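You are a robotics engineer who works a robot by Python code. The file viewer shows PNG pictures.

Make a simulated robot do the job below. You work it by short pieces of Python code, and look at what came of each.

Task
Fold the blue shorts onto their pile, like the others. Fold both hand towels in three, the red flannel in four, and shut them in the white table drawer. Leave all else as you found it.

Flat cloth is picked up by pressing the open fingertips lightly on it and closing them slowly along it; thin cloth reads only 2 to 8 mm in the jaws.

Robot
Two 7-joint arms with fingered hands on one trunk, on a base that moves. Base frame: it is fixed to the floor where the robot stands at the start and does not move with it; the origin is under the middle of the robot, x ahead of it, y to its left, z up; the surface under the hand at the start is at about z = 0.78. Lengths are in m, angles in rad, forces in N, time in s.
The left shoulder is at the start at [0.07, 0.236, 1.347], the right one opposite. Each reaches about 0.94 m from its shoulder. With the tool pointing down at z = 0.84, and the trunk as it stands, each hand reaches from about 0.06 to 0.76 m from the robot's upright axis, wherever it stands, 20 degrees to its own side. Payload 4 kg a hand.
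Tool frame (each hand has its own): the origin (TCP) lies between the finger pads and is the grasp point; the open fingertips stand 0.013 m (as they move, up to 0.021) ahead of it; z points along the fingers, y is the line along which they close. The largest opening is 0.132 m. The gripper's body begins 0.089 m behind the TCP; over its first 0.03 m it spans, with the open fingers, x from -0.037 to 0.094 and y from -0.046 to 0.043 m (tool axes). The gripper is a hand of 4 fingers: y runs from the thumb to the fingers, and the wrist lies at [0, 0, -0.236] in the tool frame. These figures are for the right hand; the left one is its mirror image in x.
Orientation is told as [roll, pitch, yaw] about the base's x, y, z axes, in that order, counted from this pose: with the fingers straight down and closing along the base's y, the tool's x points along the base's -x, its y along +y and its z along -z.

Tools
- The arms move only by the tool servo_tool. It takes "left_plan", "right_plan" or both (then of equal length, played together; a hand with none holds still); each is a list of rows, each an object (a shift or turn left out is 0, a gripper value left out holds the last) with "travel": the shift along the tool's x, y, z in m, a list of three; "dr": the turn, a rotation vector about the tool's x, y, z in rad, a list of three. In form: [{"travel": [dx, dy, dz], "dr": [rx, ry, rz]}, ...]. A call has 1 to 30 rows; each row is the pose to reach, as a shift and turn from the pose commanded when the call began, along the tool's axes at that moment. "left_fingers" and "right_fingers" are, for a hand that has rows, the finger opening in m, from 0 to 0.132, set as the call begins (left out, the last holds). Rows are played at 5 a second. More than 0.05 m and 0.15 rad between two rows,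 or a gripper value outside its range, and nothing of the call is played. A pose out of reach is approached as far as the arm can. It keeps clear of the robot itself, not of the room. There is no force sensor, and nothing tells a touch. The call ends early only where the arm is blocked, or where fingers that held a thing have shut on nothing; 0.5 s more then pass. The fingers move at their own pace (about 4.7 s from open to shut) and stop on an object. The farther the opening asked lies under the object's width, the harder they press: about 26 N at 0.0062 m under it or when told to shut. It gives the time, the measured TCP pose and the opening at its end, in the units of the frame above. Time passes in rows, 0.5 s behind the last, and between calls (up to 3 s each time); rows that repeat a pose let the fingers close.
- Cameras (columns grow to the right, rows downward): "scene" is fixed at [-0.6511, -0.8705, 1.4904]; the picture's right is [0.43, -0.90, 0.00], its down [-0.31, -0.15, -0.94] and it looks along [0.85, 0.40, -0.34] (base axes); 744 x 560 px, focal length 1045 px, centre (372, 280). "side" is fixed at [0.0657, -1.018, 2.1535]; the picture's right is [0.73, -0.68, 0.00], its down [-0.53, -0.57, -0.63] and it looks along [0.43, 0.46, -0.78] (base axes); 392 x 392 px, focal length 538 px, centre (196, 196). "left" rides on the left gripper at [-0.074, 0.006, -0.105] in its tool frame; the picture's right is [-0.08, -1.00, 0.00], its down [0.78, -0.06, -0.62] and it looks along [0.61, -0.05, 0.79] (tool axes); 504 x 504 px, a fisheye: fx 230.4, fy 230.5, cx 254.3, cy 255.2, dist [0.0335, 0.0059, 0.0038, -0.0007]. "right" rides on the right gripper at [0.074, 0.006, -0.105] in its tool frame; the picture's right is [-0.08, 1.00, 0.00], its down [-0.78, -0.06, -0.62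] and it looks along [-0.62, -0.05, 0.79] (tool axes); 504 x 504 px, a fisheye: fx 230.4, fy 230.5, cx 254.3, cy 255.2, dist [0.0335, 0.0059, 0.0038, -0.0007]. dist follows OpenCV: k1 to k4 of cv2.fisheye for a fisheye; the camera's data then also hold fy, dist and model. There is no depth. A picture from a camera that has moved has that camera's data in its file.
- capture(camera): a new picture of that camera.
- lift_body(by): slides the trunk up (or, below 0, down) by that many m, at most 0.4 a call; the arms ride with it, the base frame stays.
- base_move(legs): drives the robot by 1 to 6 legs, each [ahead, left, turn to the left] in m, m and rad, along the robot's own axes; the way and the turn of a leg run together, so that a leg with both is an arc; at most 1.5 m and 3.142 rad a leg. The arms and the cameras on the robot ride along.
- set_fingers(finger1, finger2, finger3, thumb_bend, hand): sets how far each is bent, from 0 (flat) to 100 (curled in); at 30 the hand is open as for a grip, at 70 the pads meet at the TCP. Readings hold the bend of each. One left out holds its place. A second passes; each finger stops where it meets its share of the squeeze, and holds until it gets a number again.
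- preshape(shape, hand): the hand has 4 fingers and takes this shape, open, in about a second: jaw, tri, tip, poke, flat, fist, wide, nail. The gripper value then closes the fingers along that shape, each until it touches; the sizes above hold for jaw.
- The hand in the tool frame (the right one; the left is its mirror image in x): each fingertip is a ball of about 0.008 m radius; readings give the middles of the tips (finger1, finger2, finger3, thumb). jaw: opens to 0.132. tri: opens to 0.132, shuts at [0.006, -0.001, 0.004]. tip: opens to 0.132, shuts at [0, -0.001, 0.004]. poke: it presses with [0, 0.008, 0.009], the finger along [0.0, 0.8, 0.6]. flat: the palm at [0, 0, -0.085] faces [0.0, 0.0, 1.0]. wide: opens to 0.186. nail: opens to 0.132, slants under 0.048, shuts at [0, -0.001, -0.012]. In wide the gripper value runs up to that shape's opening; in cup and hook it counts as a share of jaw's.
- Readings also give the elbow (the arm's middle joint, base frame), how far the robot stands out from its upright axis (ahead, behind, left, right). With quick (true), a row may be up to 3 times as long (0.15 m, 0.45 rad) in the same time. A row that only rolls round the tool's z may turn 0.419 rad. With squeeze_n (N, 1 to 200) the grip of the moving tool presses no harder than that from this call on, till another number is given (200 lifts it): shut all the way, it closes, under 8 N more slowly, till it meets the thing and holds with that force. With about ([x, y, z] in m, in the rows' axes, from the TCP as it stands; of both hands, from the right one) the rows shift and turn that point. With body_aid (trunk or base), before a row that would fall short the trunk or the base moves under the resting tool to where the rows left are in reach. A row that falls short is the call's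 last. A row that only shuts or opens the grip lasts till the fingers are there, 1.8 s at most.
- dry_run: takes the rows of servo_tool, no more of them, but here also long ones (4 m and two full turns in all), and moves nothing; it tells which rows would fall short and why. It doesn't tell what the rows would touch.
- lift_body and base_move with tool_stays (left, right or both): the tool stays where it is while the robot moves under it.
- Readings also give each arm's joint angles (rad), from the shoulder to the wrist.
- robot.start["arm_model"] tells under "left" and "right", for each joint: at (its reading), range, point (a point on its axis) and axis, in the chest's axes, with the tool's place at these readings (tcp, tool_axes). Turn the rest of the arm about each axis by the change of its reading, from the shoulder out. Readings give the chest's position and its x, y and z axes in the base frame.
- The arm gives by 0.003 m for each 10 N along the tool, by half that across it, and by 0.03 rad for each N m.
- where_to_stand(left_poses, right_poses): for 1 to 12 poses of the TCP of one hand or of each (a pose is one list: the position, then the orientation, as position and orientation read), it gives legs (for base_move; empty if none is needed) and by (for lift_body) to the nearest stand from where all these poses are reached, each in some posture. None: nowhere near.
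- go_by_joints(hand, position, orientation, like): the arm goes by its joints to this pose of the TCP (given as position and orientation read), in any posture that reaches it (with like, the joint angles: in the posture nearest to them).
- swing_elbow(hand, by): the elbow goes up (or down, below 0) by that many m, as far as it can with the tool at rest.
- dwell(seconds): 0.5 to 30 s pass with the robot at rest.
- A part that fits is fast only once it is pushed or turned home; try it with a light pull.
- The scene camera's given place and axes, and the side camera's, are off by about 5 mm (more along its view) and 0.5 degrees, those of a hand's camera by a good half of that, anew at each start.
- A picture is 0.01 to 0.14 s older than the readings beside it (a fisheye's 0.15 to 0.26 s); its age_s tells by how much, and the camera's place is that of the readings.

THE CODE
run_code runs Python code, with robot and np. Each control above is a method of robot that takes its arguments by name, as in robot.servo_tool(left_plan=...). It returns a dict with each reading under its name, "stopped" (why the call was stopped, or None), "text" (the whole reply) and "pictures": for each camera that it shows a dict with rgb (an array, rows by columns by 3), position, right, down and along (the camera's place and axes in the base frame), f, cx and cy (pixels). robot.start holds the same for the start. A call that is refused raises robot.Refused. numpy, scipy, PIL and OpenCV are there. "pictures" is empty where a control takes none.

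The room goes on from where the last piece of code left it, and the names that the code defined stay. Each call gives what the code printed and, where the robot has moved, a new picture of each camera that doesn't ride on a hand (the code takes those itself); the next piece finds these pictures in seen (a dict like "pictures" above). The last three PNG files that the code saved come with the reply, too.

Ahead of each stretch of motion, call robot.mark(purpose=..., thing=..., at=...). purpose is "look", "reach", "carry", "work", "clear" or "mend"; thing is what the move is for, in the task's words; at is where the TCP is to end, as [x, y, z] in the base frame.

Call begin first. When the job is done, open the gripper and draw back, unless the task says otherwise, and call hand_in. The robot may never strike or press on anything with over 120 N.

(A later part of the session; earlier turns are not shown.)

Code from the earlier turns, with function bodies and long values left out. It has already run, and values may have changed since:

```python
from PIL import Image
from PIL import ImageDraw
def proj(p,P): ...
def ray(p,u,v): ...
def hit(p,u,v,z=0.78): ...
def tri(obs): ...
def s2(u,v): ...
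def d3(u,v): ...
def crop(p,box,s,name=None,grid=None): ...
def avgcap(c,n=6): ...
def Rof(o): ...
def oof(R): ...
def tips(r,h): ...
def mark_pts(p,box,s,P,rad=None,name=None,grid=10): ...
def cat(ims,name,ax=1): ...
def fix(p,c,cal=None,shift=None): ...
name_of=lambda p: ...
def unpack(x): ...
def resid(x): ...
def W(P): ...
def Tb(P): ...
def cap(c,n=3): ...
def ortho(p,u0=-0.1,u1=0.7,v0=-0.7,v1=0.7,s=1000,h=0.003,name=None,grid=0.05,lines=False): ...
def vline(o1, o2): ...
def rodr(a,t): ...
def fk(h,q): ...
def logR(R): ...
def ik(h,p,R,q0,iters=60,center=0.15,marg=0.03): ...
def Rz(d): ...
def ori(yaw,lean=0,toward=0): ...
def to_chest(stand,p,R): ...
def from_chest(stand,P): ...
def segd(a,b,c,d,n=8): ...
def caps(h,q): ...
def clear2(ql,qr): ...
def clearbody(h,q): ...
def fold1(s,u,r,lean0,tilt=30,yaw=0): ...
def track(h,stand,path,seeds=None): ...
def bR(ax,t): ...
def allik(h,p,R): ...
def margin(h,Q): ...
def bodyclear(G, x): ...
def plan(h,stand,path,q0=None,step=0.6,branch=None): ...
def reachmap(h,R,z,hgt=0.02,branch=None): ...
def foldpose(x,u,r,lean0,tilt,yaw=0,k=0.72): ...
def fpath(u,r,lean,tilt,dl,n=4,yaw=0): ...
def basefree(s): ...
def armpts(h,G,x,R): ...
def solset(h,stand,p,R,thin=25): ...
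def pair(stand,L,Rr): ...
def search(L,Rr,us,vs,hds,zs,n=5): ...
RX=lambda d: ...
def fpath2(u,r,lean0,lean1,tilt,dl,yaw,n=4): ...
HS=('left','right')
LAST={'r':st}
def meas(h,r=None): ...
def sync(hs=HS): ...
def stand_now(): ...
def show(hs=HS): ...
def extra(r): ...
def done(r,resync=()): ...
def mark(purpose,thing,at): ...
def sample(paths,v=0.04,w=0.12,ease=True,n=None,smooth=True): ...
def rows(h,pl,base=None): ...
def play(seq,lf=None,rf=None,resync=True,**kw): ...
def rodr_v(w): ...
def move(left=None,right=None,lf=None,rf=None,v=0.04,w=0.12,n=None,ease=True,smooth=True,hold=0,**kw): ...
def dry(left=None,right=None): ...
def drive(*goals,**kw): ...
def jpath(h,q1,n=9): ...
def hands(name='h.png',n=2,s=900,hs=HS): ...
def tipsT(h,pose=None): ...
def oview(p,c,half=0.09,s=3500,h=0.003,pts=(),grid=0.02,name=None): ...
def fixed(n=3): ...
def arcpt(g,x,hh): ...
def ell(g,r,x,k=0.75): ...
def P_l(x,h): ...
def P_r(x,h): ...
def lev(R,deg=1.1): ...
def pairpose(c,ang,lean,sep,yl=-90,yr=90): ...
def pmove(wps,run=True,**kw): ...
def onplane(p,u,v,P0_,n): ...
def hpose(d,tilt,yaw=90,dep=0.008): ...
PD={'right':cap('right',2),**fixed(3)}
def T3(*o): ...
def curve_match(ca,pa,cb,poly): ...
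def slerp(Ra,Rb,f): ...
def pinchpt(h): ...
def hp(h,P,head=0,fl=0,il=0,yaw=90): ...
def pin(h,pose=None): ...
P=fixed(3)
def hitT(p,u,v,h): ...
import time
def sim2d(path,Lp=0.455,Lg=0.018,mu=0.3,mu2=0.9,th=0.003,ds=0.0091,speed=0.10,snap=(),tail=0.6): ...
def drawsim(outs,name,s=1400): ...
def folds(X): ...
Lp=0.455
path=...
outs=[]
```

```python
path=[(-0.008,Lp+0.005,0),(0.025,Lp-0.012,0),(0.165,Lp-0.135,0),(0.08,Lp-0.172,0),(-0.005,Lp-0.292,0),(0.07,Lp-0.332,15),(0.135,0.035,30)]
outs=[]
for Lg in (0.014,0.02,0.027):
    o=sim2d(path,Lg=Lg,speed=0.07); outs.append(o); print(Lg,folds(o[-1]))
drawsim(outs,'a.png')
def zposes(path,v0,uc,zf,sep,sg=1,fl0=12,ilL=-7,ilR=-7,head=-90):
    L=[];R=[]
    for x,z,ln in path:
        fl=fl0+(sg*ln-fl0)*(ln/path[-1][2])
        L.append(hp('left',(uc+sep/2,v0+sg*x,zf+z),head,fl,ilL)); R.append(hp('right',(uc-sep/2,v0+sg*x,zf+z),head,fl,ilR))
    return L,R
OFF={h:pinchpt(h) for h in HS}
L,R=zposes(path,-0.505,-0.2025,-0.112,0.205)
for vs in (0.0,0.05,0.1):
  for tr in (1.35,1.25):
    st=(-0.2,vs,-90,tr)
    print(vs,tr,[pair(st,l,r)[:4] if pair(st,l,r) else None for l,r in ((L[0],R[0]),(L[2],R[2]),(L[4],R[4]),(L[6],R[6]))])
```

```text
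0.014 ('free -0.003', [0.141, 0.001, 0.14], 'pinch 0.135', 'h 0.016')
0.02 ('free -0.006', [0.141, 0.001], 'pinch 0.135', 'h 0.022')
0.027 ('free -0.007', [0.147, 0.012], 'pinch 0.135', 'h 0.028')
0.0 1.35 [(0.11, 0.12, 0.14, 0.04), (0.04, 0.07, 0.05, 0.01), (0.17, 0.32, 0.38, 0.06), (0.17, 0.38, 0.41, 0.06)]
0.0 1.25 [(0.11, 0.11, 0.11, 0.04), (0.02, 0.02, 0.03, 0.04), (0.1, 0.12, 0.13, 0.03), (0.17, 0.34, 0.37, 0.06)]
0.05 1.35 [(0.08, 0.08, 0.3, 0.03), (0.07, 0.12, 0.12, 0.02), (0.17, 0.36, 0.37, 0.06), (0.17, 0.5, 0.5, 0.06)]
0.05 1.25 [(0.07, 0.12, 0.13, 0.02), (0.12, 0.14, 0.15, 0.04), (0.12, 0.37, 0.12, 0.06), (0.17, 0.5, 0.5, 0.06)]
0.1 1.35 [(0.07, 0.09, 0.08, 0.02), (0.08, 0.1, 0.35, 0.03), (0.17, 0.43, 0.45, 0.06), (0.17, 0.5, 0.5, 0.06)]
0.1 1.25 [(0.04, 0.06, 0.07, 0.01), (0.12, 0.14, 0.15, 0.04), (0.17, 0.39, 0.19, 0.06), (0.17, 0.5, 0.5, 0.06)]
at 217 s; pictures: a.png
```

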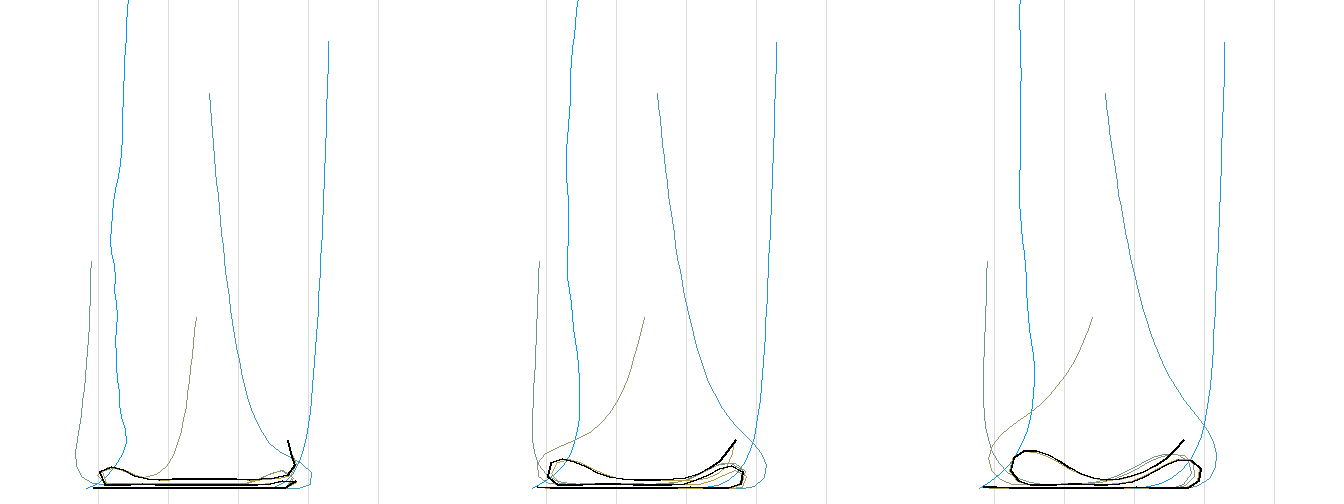

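```python
def zposes(path,v0,uc,zf,sep,sg=1,fl0=15,il0=4,ilL=-6,ilR=-6,head=-90):
    L=[];R=[]
    for x,z,ln in path:
        fl=fl0+(sg*ln-fl0)*(ln/path[-1][2]); k=np.clip((0.22-z)/0.15,0,1)
        L.append(hp('left',(uc+sep/2,v0+sg*x,zf+z),head,fl,il0+k*(ilL-il0))); R.append(hp('right',(uc-sep/2,v0+sg*x,zf+z),head,fl,il0+k*(ilR-il0)))
    return L,R
L,R=zposes(path,-0.505,-0.2025,-0.112,0.205)
for vs in (0.03,0.06):
    st=(-0.2,vs,-90,1.35)
    print(vs,[pair(st,l,r)[:4] if pair(st,l,r) else None for l,r in ((L[0],R[0]),(L[2],R[2]),(L[4],R[4]),(L[6],R[6]))])
    for h,pp in (('left',L),('right',R)):
        b,qs=plan(h,st,pp,branch='up'); print(h,round(b,2)); print(qs.round(1) if qs is not None else None)
```

```text
0.03 [(0.37, 0.44, 0.4, 0.12), (0.09, 0.09, 0.1, 0.12), (0.32, 0.5, 0.5, 0.11), (0.19, 0.49, 0.5, 0.06)]
left 0.09
[[ 2.2  0.4 -2.1  2.  -1.   0.2 -0.1]
 [ 2.2  0.5 -2.1  2.1 -1.1  0.1 -0. ]
 [ 1.8  0.5 -2.   2.4 -1.2 -0.4  0.3]
 [ 1.8  0.5 -2.1  2.1 -1.  -0.3  0. ]
 [ 1.4  0.4 -2.   1.6 -1.  -0.4 -0.4]
 [ 1.3  0.4 -2.1  1.7 -1.  -0.6 -0.2]
 [ 0.9  0.4 -2.1  1.7 -0.7 -1.2 -0.5]]
right 0.1
[[ 2.2  0.5 -2.1  1.9 -1.1  0.2 -0.1]
 [ 2.2  0.5 -2.1  2.1 -1.   0.1 -0. ]
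 [ 1.8  0.5 -2.   2.4 -1.2 -0.4  0.3]
 [ 1.8  0.5 -2.1  2.1 -1.  -0.3 -0. ]
 [ 1.4  0.4 -2.   1.6 -1.  -0.4 -0.4]
 [ 1.3  0.4 -2.   1.7 -1.  -0.6 -0.3]
 [ 0.9  0.4 -2.1  1.7 -0.6 -1.2 -0.5]]
0.06 [(0.37, 0.43, 0.42, 0.12), (0.18, 0.18, 0.19, 0.12), (0.32, 0.46, 0.49, 0.11), (0.19, 0.5, 0.5, 0.06)]
left 0.18
[[ 2.2  0.4 -2.1  1.8 -1.   0.2 -0.2]
 [ 2.2  0.5 -2.1  2.  -1.   0.1 -0.1]
 [ 1.7  0.5 -1.9  2.3 -1.3 -0.4  0.2]
 [ 1.8  0.5 -2.1  2.  -1.  -0.3 -0.1]
 [ 1.4  0.4 -2.   1.5 -0.9 -0.4 -0.5]
 [ 1.3  0.3 -2.1  1.6 -1.  -0.5 -0.3]
 [ 1.   0.3 -2.1  1.6 -0.7 -1.1 -0.5]]
right 0.19
[[ 2.1  0.4 -2.1  1.8 -1.1  0.2 -0.2]
 [ 2.1  0.5 -2.1  1.9 -1.1  0.1 -0.1]
 [ 1.7  0.5 -1.9  2.3 -1.2 -0.4  0.2]
 [ 1.7  0.5 -2.1  2.  -1.  -0.3 -0.1]
 [ 1.4  0.4 -2.   1.5 -1.  -0.4 -0.5]
 [ 1.3  0.4 -2.1  1.6 -1.  -0.5 -0.3]
 [ 1.   0.4 -2.1  1.6 -0.6 -1.1 -0.5]]
at 217 s; pictures: none, as the robot has not moved
```

```python
mark('carry','orange hand towel to the drawer',(-0.2,-0.35,0.49))
drive((-0.2,0.09,-90))
show()
print(np.round(LAST['r']['left_fingertips'],4),np.round(LAST['r']['right_fingertips'],4))
A={c_:cap(c_,1) for c_ in ('scene','side','left','right')}
cat([crop(A['left'],(0,0,504,504),2,grid=50).resize((940,940)),crop(A['right'],(0,0,504,504),2,grid=50).resize((940,940))],'b.png')
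```

```text
left p [-0.0945 -0.3406  0.4952] err [0. 0. 0.] aerr 0.0 w 0.0 q [ 2.56  0.55 -1.89  2.23 -1.18  0.52  0.11] elb [ 0.2  -0.16  0.82]
right p [-0.3016 -0.3505  0.4966] err [0. 0. 0.] aerr 0.0 w 0.019 q [ 2.5   0.66 -1.86  2.22 -1.2   0.49  0.06] elb [-0.62 -0.16  0.8 ]
stand [ -0.194   0.089 -89.667   1.351] t 222.0
[[-0.0229 -0.0048  0.0017]
 [ 0.      0.0146  0.0077]
 [ 0.0233 -0.0057  0.0015]
 [ 0.0005 -0.0015  0.0024]] [[ 0.0229  0.0295  0.0054]
 [ 0.0001  0.0187  0.0085]
 [-0.0228  0.0294  0.0049]
 [ 0.      0.0062 -0.0013]]
at 223 s; pictures: scene, side, b.png
```

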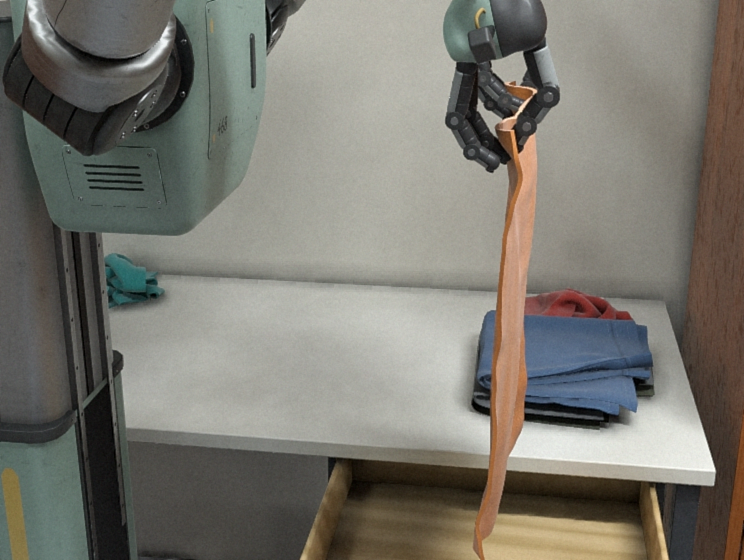

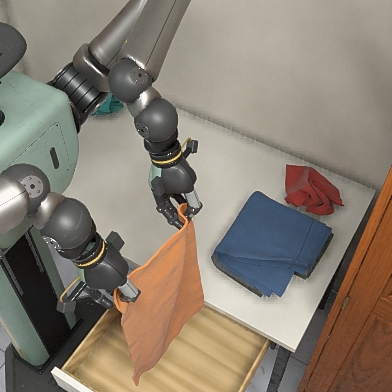

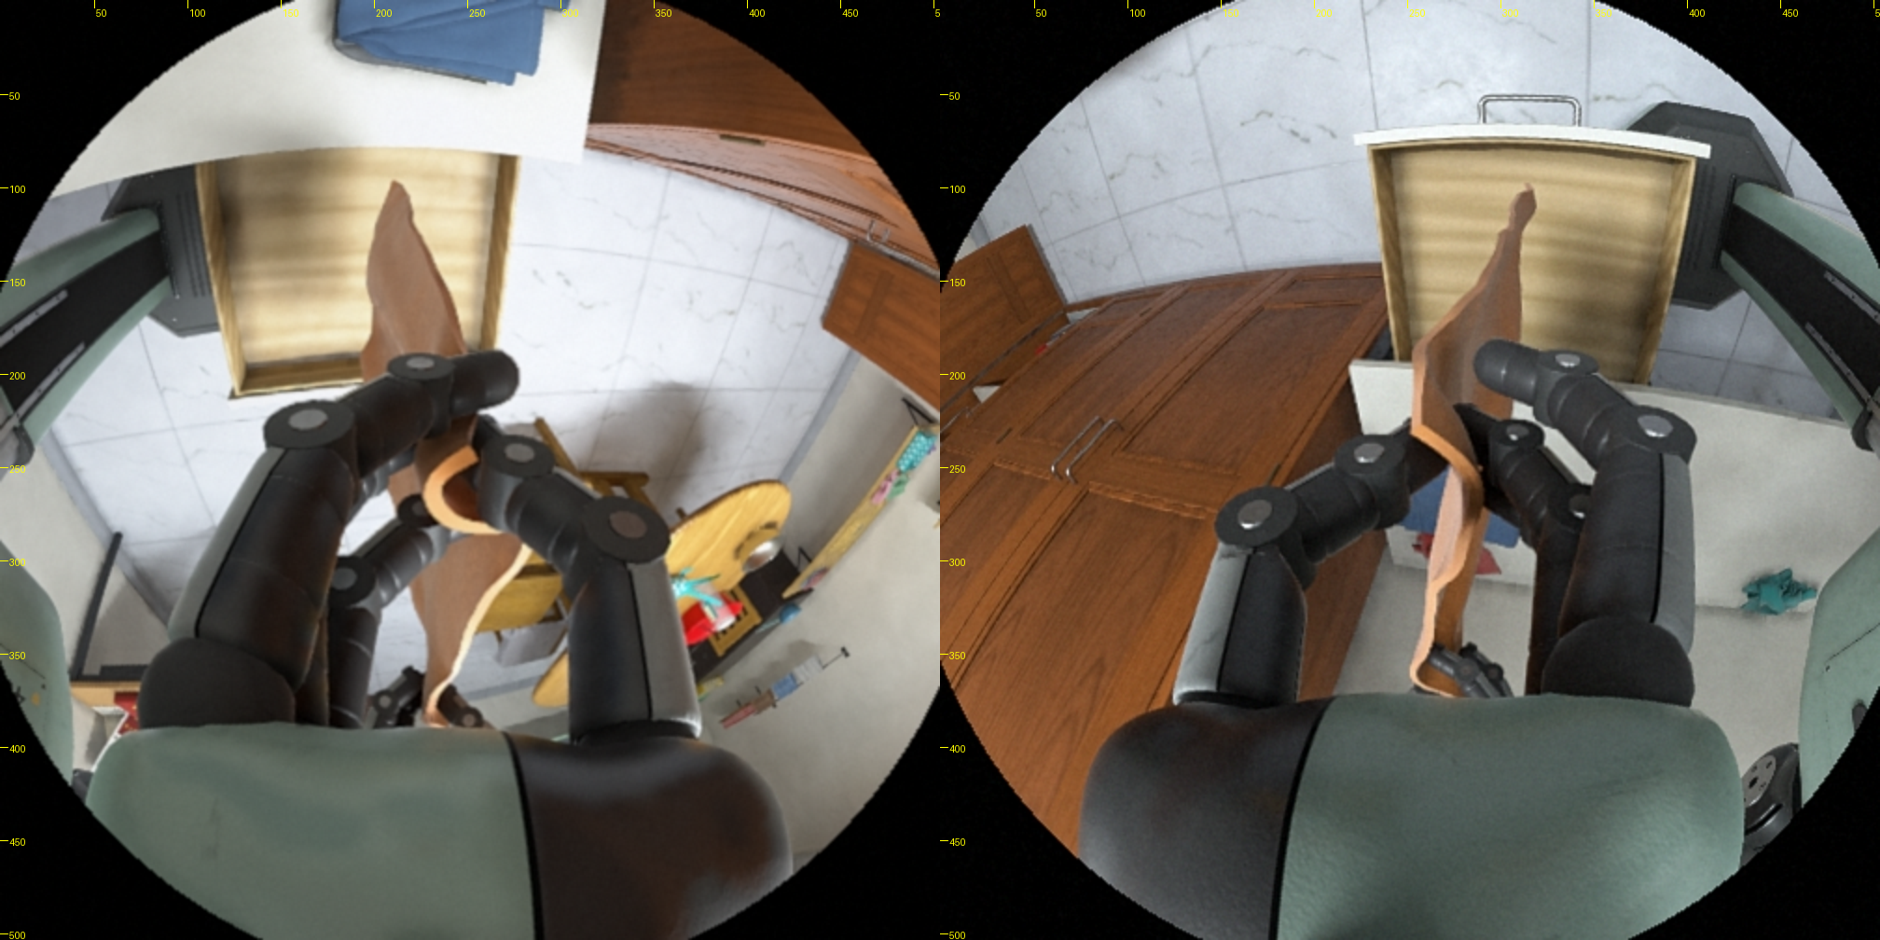

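```python
cat([crop(A['left'],(95,70,290,220),5,grid=20),crop(A['right'],(215,45,415,220),4,grid=20)],'a.png')
cat([crop(A['side'],(40,195,290,392),4,grid=20),crop(A['scene'],(430,0,600,560),2,grid=20)],'b.png')
```

```text
at 223 s; pictures: a.png, b.png
```

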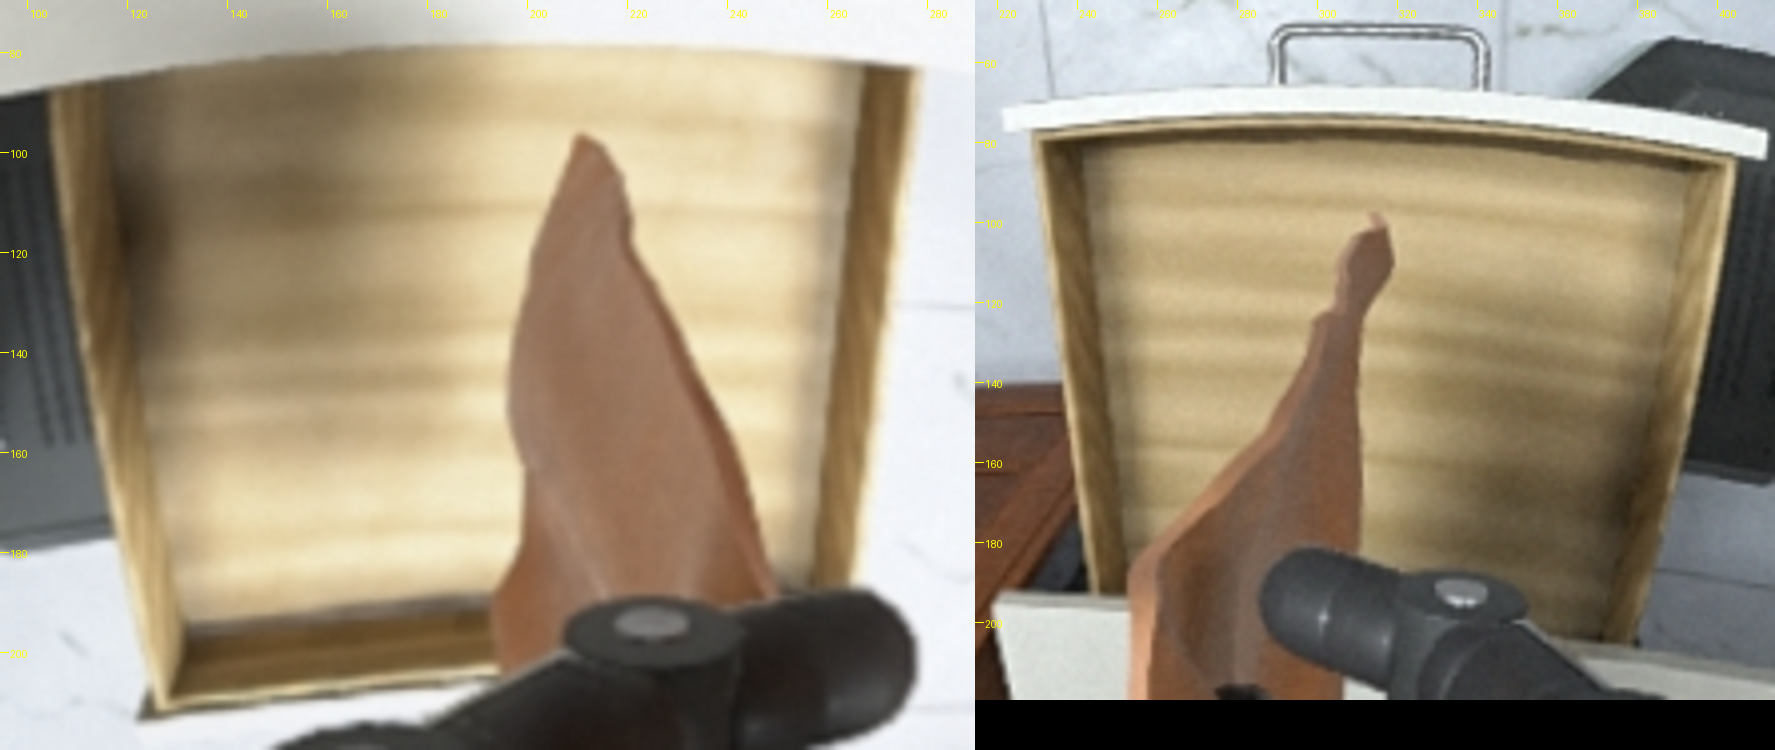

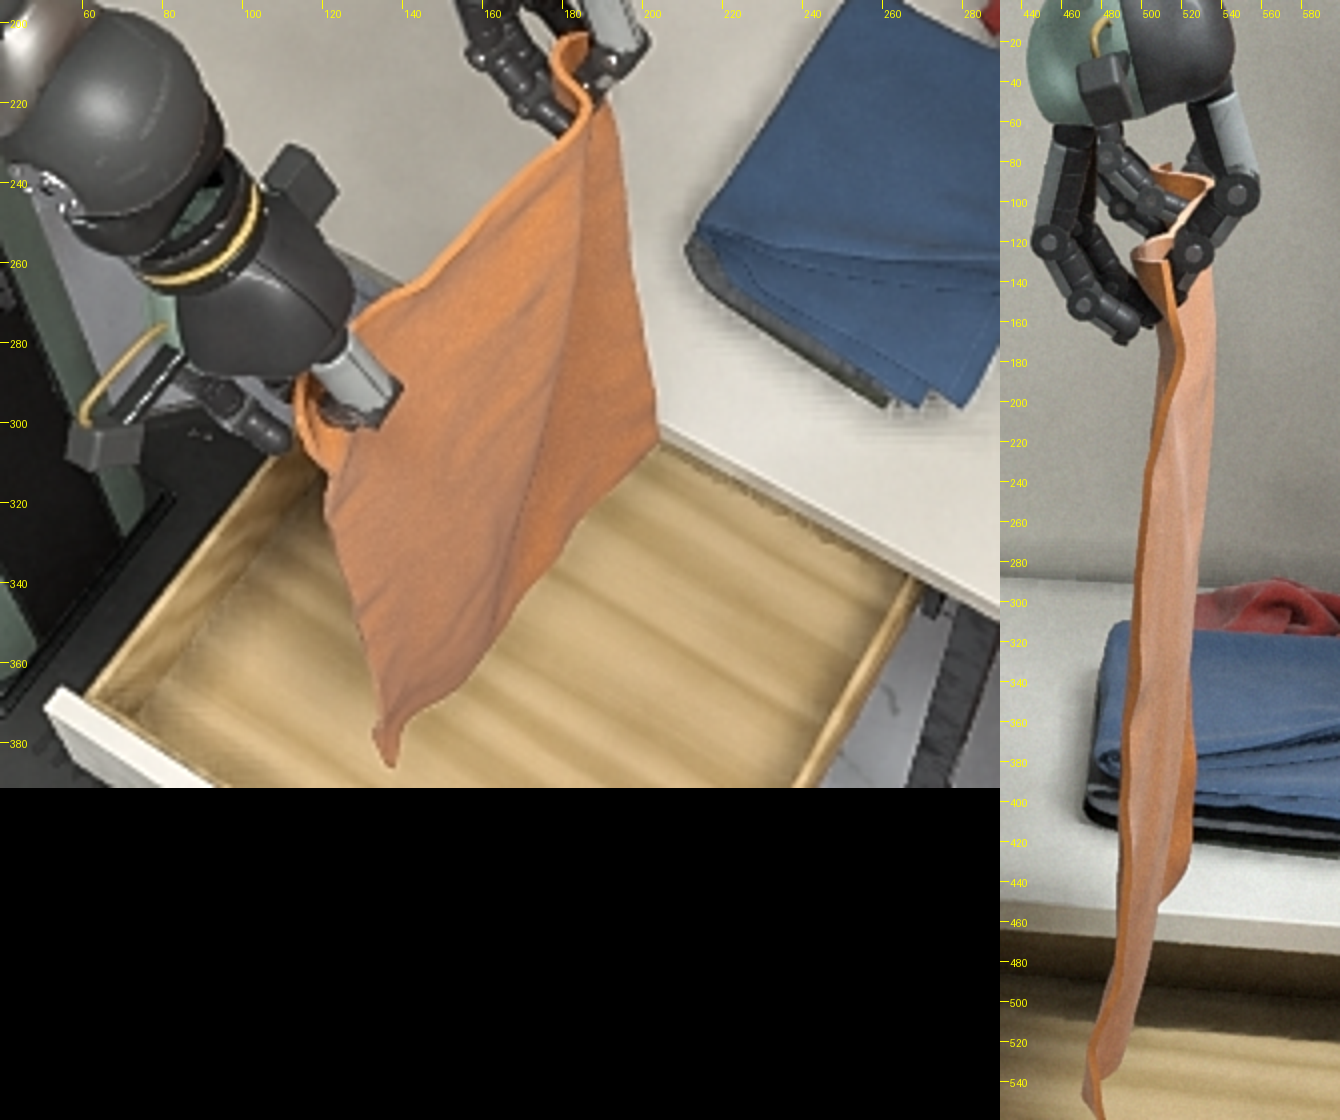

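```python
print('floor corner',T3(('left',131.5,196),('right',392,87.5)),T3(('left',131.5,196),('right',392,87.5),('side',74,372)))
print('top corner',T3(('left',127.5,209),('right',402,86)),T3(('left',127.5,209),('right',402,86),('side',62,369)))
print('front panel corner',T3(('left',122,213),('right',412,77),('side',51,371)))
print('far floor edge',curve_match('left',[(266,90),(262,130),(258,180)],'right',[(240,81),(245,130),(251,190)]))
print('near floor edge',curve_match('left',[(116,90),(121,130),(128,180)],'right',[(392,88),(387,130),(381,165),(374,200)]))
for h in (-0.11,-0.115):
    print(h,[hitT(A['right'],*q,h) for q in [(240,81),(251,190),(392,87.5),(374,200)]],[hitT(A['left'],*q,h) for q in [(266,90),(258,180),(116,90),(131.5,196)]])
print('table edge',[hitT(A['left'],*q,0) for q in [(105,87),(200,78),(278,83)]],[hitT(A['right'],*q,0) for q in [(230,193),(370,206)]])
print('LB',T3(('left',211,96),('side',204,304)),T3(('left',211,96),('side',204,304),('scene',524,428)))
print('RB',T3(('right',314,97),('side',137,386)))
print('RT',T3(('right',254,229),('scene',513,130)),'LT',T3(('left',252,240),('scene',515,82)))
OFF={h:pinchpt(h) for h in HS}; print(pin('left'),pin('right'))
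```

```text
floor corner (array([-0.343, -0.116, -0.112]), array([0.0055, 0.0055])) (array([-0.339, -0.119, -0.101]), array([0.0059, 0.007 , 0.0039]))
top corner (array([-0.355, -0.11 , -0.049]), array([0.0039, 0.0039])) (array([-0.355, -0.109, -0.049]), array([0.0032, 0.0047, 0.0016]))
front panel corner (array([-0.377, -0.081, -0.064]), array([0.0028, 0.007 , 0.0046]))
far floor edge [[-0.028 -0.51  -0.013  0.005]
 [-0.109 -0.465  0.122  0.005]
 [-0.175 -0.429  0.233  0.004]]
near floor edge [[-0.006  0.142 -1.04   0.   ]
 [-0.131 -0.11  -0.135  0.   ]
 [-0.163 -0.203  0.209  0.001]]
-0.11 [array([-0.347, -0.542, -0.11 ]), array([ 0.031, -0.548, -0.11 ]), array([-0.343, -0.122, -0.11 ]), array([ 0.025, -0.111, -0.11 ])] [array([-0.029, -0.535, -0.11 ]), array([-0.325, -0.534, -0.11 ]), array([-0.012, -0.117, -0.11 ]), array([-0.342, -0.11 , -0.11 ])]
-0.115 [array([-0.346, -0.544, -0.115]), array([ 0.034, -0.549, -0.115]), array([-0.343, -0.12 , -0.115]), array([ 0.028, -0.11 , -0.115])] [array([-0.029, -0.536, -0.115]), array([-0.328, -0.536, -0.115]), array([-0.012, -0.116, -0.115]), array([-0.345, -0.109, -0.115])]
table edge [array([-0.001, -0.122,  0.   ]), array([-0.003, -0.341,  0.   ]), array([-0.007, -0.529,  0.   ])] [array([-0.02 , -0.582,  0.   ]), array([-0.018, -0.151,  0.   ])]
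LB (array([-0.043, -0.363,  0.061]), array([0.0018, 0.0018])) (array([-0.043, -0.365,  0.064]), array([0.0038, 0.0003, 0.0036]))
RB (array([-0.313, -0.33 ,  0.041]), array([0.002, 0.002]))
RT (array([-0.324, -0.34 ,  0.514]), array([0., 0.])) LT (array([-0.076, -0.335,  0.519]), array([0.0004, 0.0004]))
[-0.095  -0.3356  0.4886] [-0.301  -0.3394  0.49  ]
at 223 s; pictures: none, as the robot has not moved
```

```python
ZF=-0.112
def zp(x,z,ln,v0,uR=-0.300,sep=0.210,sg=1,dL=0.010,fl0=12,lnE=22,il0=4,ilL=-9,ilR=-3,head=-90):
    fl=fl0+(sg*ln-fl0)*(ln/lnE); k=np.clip((0.22-z)/0.15,0,1); e=np.clip((0.11-z)/0.075,0,1)
    return (hp('left',(uR+sep,v0+sg*(x-dL*e),ZF+z-dL*(1-e)*0.5),head,fl,il0+k*(ilL-il0)),
            hp('right',(uR,v0+sg*(x+0*e),ZF+z+dL*(1-e)*0.5),head,fl,il0+k*(ilR-il0)))
Lp=0.438; V0=-0.497
path=[(0.0,Lp+0.05,0),(-0.003,Lp+0.008,0),(0.03,Lp-0.012,0),(0.168,Lp-0.135,0),(0.083,Lp-0.172,0),(-0.003,Lp-0.292,0),(0.068,Lp-0.332,10),(0.122,0.036,22)]
Z=[zp(*q,V0) for q in path]
r=dry([z[0] for z in Z],[z[1] for z in Z])
assert 'every row is in reach' in (r if isinstance(r,str) else r['text'])
mark('work','orange hand towel (fold in three into the drawer)',Z[-1][1][0])
move(left=[z[0] for z in Z[:2]],right=[z[1] for z in Z[:2]],v=0.022)
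move(left=[z[0] for z in Z[2:4]],right=[z[1] for z in Z[2:4]],v=0.016)
show()
print(np.round(LAST['r']['left_fingertips'],4)[[1,3]],np.round(LAST['r']['right_fingertips'],4)[[1,3]])
A={c_:cap(c_,1) for c_ in ('scene','side','left','right')}
cat([crop(A['left'],(80,20,380,300),3,grid=20),crop(A['right'],(140,20,440,300),3,grid=20)],'a.png')
crop(A['side'],(40,195,290,392),5,'b.png',grid=20)
```

```text
NOTE: every row is in reach | left fingertips at the last pose, as now bent (base frame): [[0.523, -0.565, 0.714], [0.498, -0.557, 0.698], [0.48, -0.582, 0.708], [0.501, -0.571, 0.709]] | right fingertips at the last pose, as now bent (base frame): [[0.269, -0.606, 0.698], [0.294, -0.611, 0.697], [0.313, -0.593, 0.695], [0.297, -0.618, 0.712]]
NOTE: left joints allow a turn about the tool's z of: [2.967, -3.316] | right joints allow a turn about the tool's z of: [3.316, -2.793]
NOTE: left joints allow a turn about the tool's z of: [3.142, -2.967] | right joints allow a turn about the tool's z of: [2.967, -3.142]
left p [-0.0897 -0.334   0.1923] err [-0.0001  0.0001  0.    ] aerr 0.003 w 0.0 q [ 1.87  0.45 -2.2   2.24 -0.97 -0.29  0.1 ] elb [ 0.17 -0.29  0.65]
right p [-0.3    -0.3403  0.2014] err [ 0.0001  0.     -0.0002] aerr 0.003 w 0.019 q [ 1.91  0.45 -2.21  2.24 -0.96 -0.26  0.09] elb [-0.56 -0.29  0.66]
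stand [ -0.194   0.089 -89.667   1.352] t 230.9
[[ 0.      0.0146  0.0077]
 [ 0.0005 -0.0015  0.0024]] [[ 0.0001  0.0187  0.0085]
 [ 0.      0.0062 -0.0013]]
at 232 s; pictures: scene, side, a.png, b.png
```

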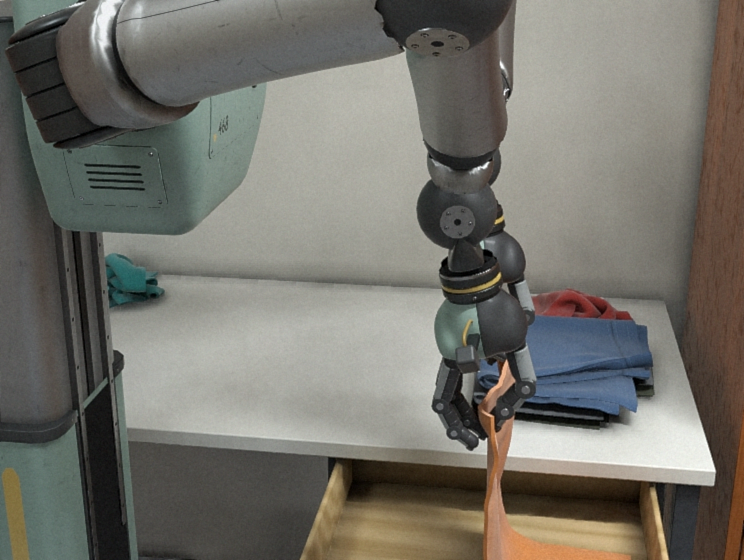

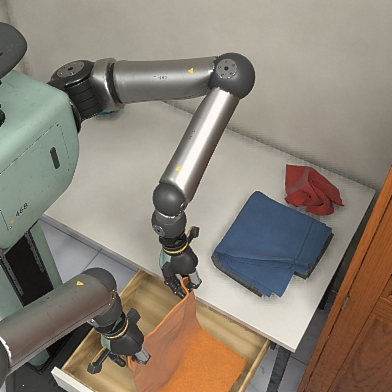

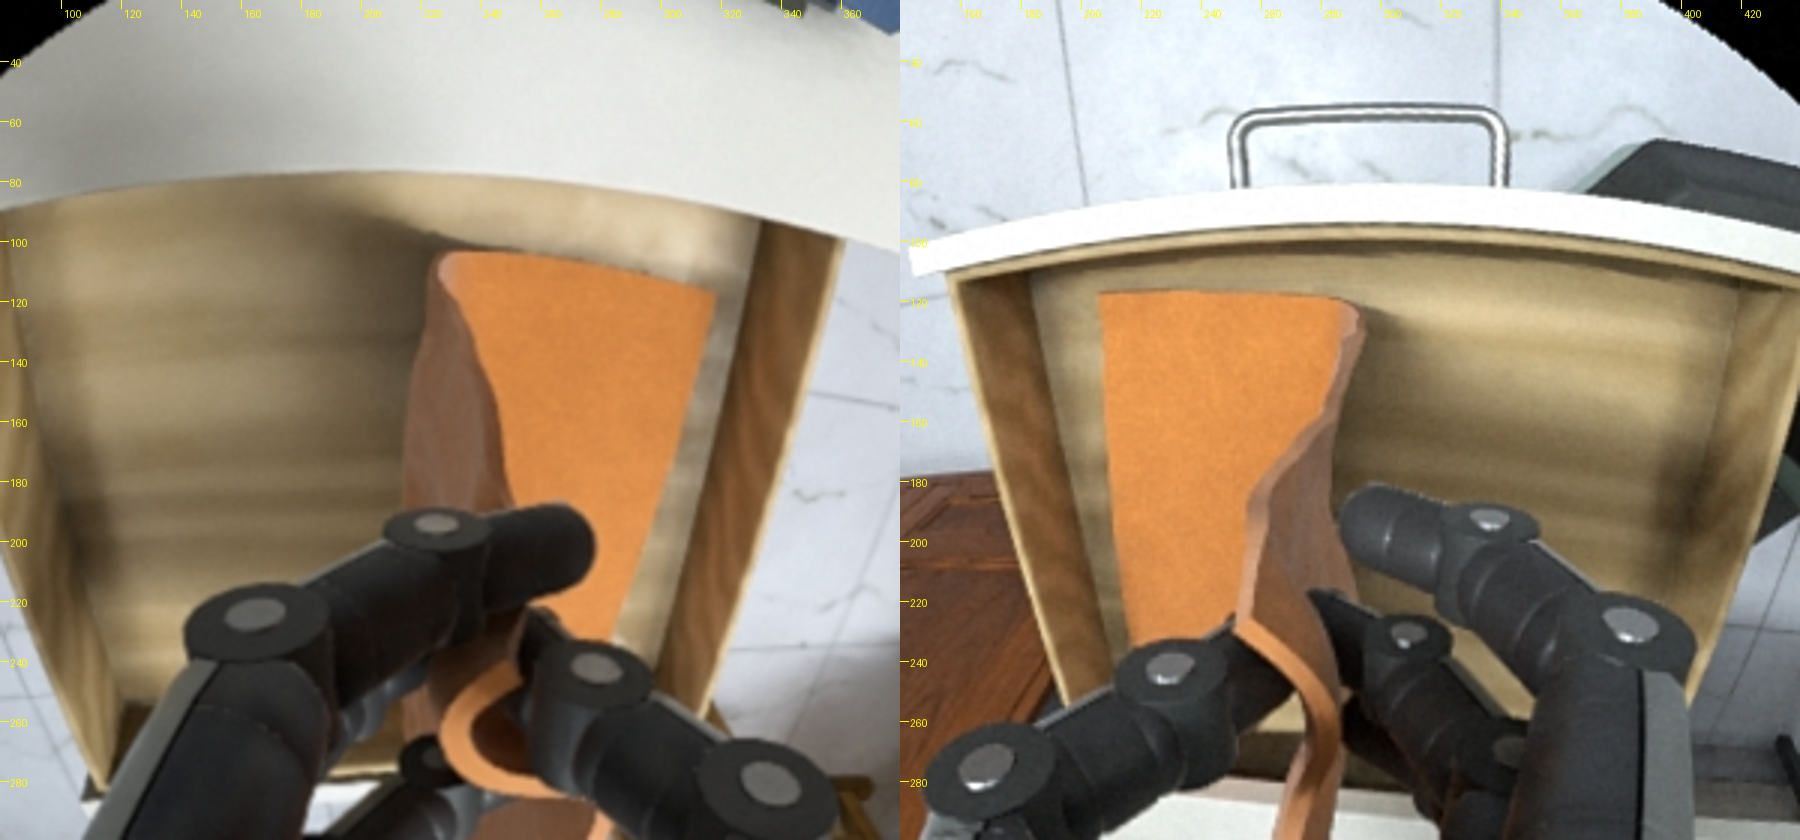

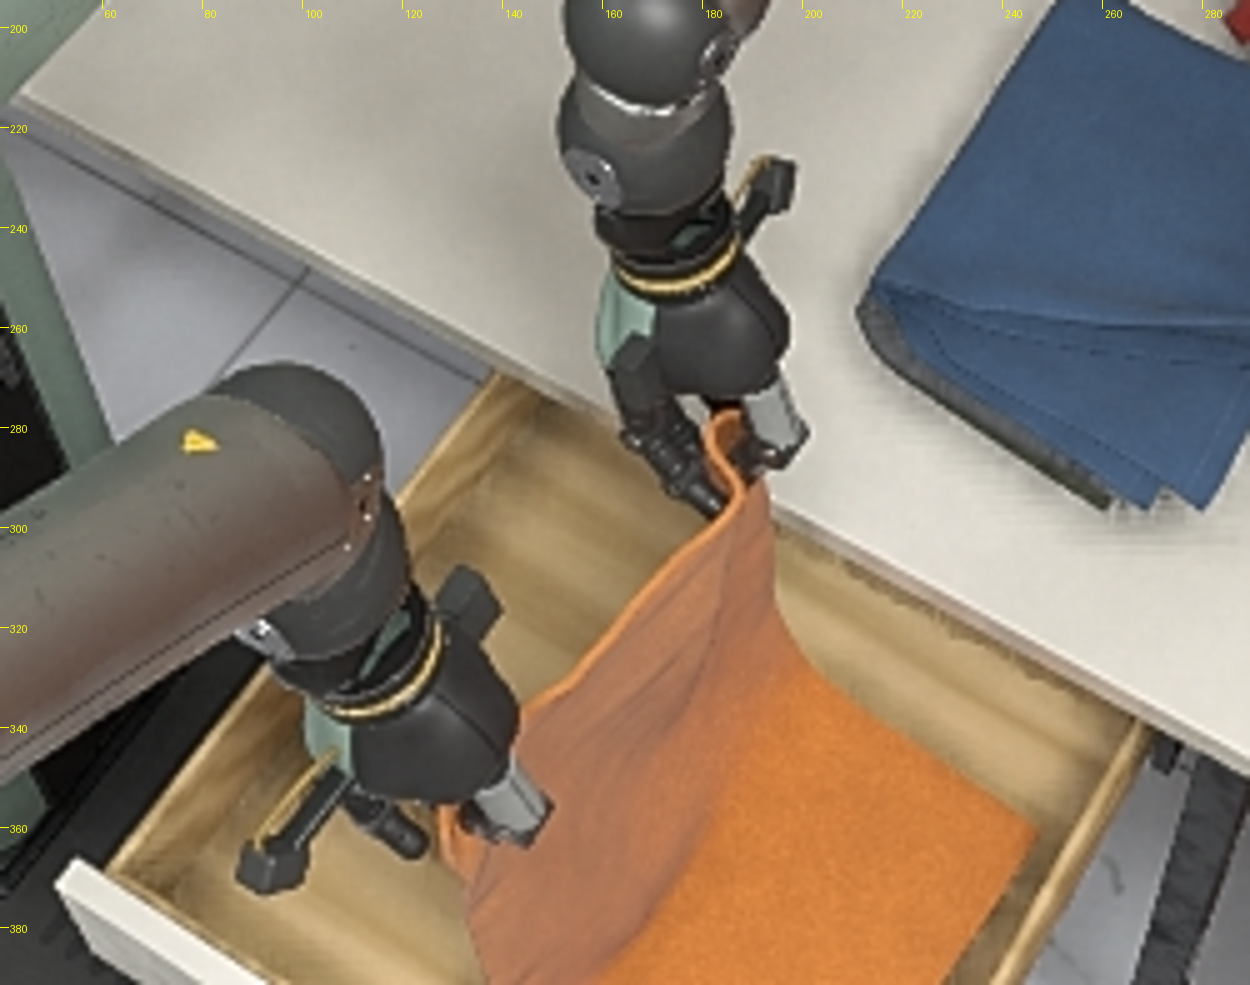

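```python
print('LB',hitT(A['left'],318,117,ZF+0.003),T3(('left',318,117),('side',247,360)),'RB',hitT(A['right'],205,117,ZF+0.003))
print('left edge',[hitT(A['left'],*q,ZF+0.003) for q in [(290,109),(260,104),(240,103)]],'right edge',[hitT(A['right'],*q,ZF+0.003) for q in [(240,116),(270,117),(285,118)]])
print('hem',[hitT(A['left'],*q,ZF+0.003) for q in [(305,160),(296,195),(284,230)]],[hitT(A['right'],*q,ZF+0.003) for q in [(207,160),(210,195),(216,232)]])
print(curve_match('side',[(225,344),(210,334),(201,326),(196,318),(194,311),(193,300)],'left',[(318,117),(290,109),(260,104),(240,103),(229,104),(225,109),(229,118),(238,135),(245,165)]))
cat([ortho(A['left'],-0.4,0.02,-0.58,-0.1,1800,ZF+0.003),ortho(A['right'],-0.4,0.02,-0.58,-0.1,1800,ZF+0.003)],'a.png')
pth=[(-0.003,Lp+0.008,0),(0.03,Lp-0.012,0),(0.168,Lp-0.135,0)]
for Lg in (0.014,0.02):
    X=sim2d(pth,Lp=Lp,Lg=Lg,speed=0.07)[-1]; print(Lg,X[-1].round(3),X[::-1][12:24].round(3).tolist())
```

```text
LB [-0.06  -0.513 -0.109] (array([-0.057, -0.513, -0.106]), array([0.0033, 0.0033])) RB [-0.328 -0.492 -0.109]
left edge [array([-0.052, -0.458, -0.109]), array([-0.048, -0.405, -0.109]), array([-0.048, -0.372, -0.109])] right edge [array([-0.324, -0.426, -0.109]), array([-0.319, -0.374, -0.109]), array([-0.317, -0.348, -0.109])]
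hem [array([-0.146, -0.503, -0.109]), array([-0.223, -0.498, -0.109]), array([-0.313, -0.486, -0.109])] [array([-0.243, -0.503, -0.109]), array([-0.163, -0.512, -0.109]), array([-0.062, -0.518, -0.109])]
[[-0.05  -0.441 -0.093  0.   ]
 [-0.046 -0.389 -0.092  0.   ]
 [-0.045 -0.358 -0.074  0.   ]
 [-0.047 -0.343 -0.036  0.   ]
 [-0.062 -0.345  0.036  0.   ]
 [-0.062 -0.342  0.094  0.   ]]
0.014 [0.006 0.001] [[0.116, 0.001], [0.125, 0.001], [0.134, 0.002], [0.142, 0.006], [0.148, 0.012], [0.153, 0.02], [0.156, 0.029], [0.158, 0.038], [0.159, 0.047], [0.16, 0.056], [0.161, 0.065], [0.162, 0.074]]
0.02 [-0.     0.001] [[0.109, 0.001], [0.118, 0.002], [0.127, 0.004], [0.135, 0.008], [0.142, 0.014], [0.147, 0.021], [0.151, 0.03], [0.154, 0.038], [0.156, 0.047], [0.157, 0.056], [0.159, 0.065], [0.16, 0.074]]
at 232 s; pictures: a.png
```

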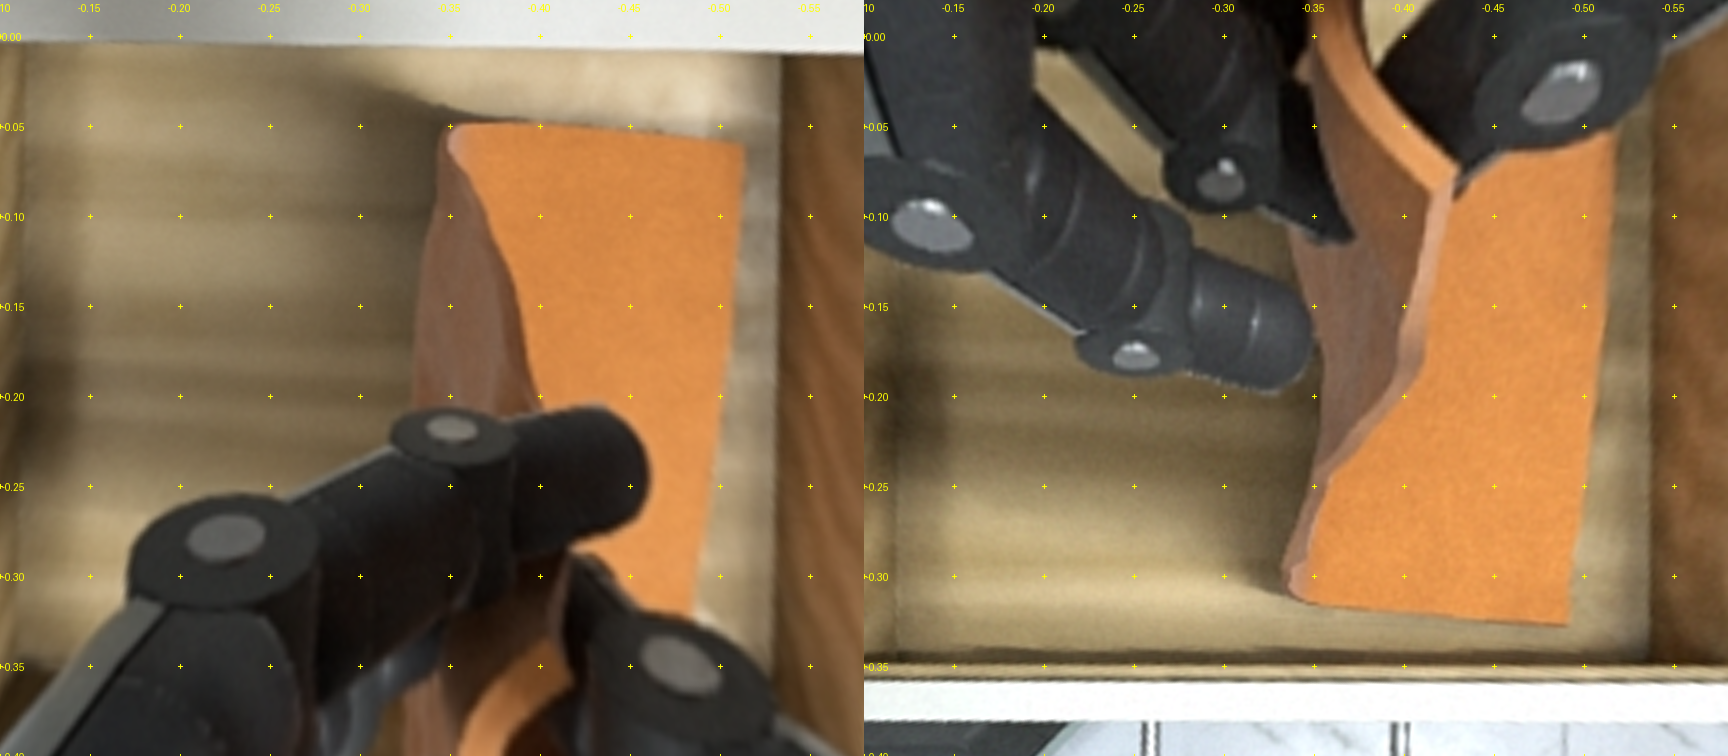

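```python
def zq(x,z,ln,O,az,yR=-0.111,sep=0.210,dL=0.004,fl0=12,lnE=22,il0=4,ilL=-9,ilR=-3,head=-90,sg=1,zf=None):
    """O: hem centre; az: azimuth of the first lay; lateral axis = robot's left"""
    zf=ZF if zf is None else zf
    ex=Rz(az)@np.array([1.,0,0]); ey=Rz(head)@np.array([0,1.,0]); O=np.array([O[0],O[1],zf])
    fl=fl0+(sg*ln-fl0)*(ln/lnE); k=np.clip((0.22-z)/0.15,0,1); e=np.clip((0.11-z)/0.075,0,1); ez=np.array([0,0,1.])
    return (hp('left',O+ex*(x-dL*e)+ey*(yR+sep)+ez*(z-dL*(1-e)*0.5),head,fl,il0+k*(ilL-il0)),
            hp('right',O+ex*x+ey*yR+ez*(z+dL*(1-e)*0.5),head,fl,il0+k*(ilR-il0)))
O1=(-0.194,-0.502)
pth=[(0.135,Lp-0.143,0),(0.083,Lp-0.172,0),(-0.003,Lp-0.292,0)]
Z=[zq(*q,O1,85,head=-95) for q in pth]
move(left=[z[0] for z in Z],right=[z[1] for z in Z],v=0.016)
show()
print(np.round(LAST['r']['left_fingertips'],4)[[1,3]],np.round(LAST['r']['right_fingertips'],4)[[1,3]])
A={c_:cap(c_,1) for c_ in ('scene','side','left','right')}
cat([crop(A['left'],(40,20,360,300),3,grid=20),crop(A['right'],(150,20,460,300),3,grid=20)],'a.png')
cat([crop(A['side'],(120,260,290,392),5,grid=20),crop(A['scene'],(450,420,700,560),4,grid=20)],'b.png')
```

```text
NOTE: left joints allow a turn about the tool's z of: [2.618, -6.283] | right joints allow a turn about the tool's z of: [6.283, -2.793]
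left p [-0.0961 -0.5188  0.0385] err [-0.      0.0001  0.0001] aerr 0.003 w 0.0 q [ 1.44  0.21 -2.15  1.25 -0.87 -0.14 -0.56] elb [ 0.09 -0.32  0.51]
right p [-0.3049 -0.5072  0.0423] err [ 0.0003 -0.0001  0.0001] aerr 0.003 w 0.019 q [ 1.45  0.27 -2.14  1.34 -0.87 -0.17 -0.39] elb [-0.5  -0.32  0.52]
stand [ -0.194   0.089 -89.667   1.352] t 236.4
[[ 0.      0.0146  0.0077]
 [ 0.0005 -0.0015  0.0024]] [[ 0.0001  0.0187  0.0085]
 [ 0.      0.0062 -0.0013]]
at 237 s; pictures: scene, side, a.png, b.png
```

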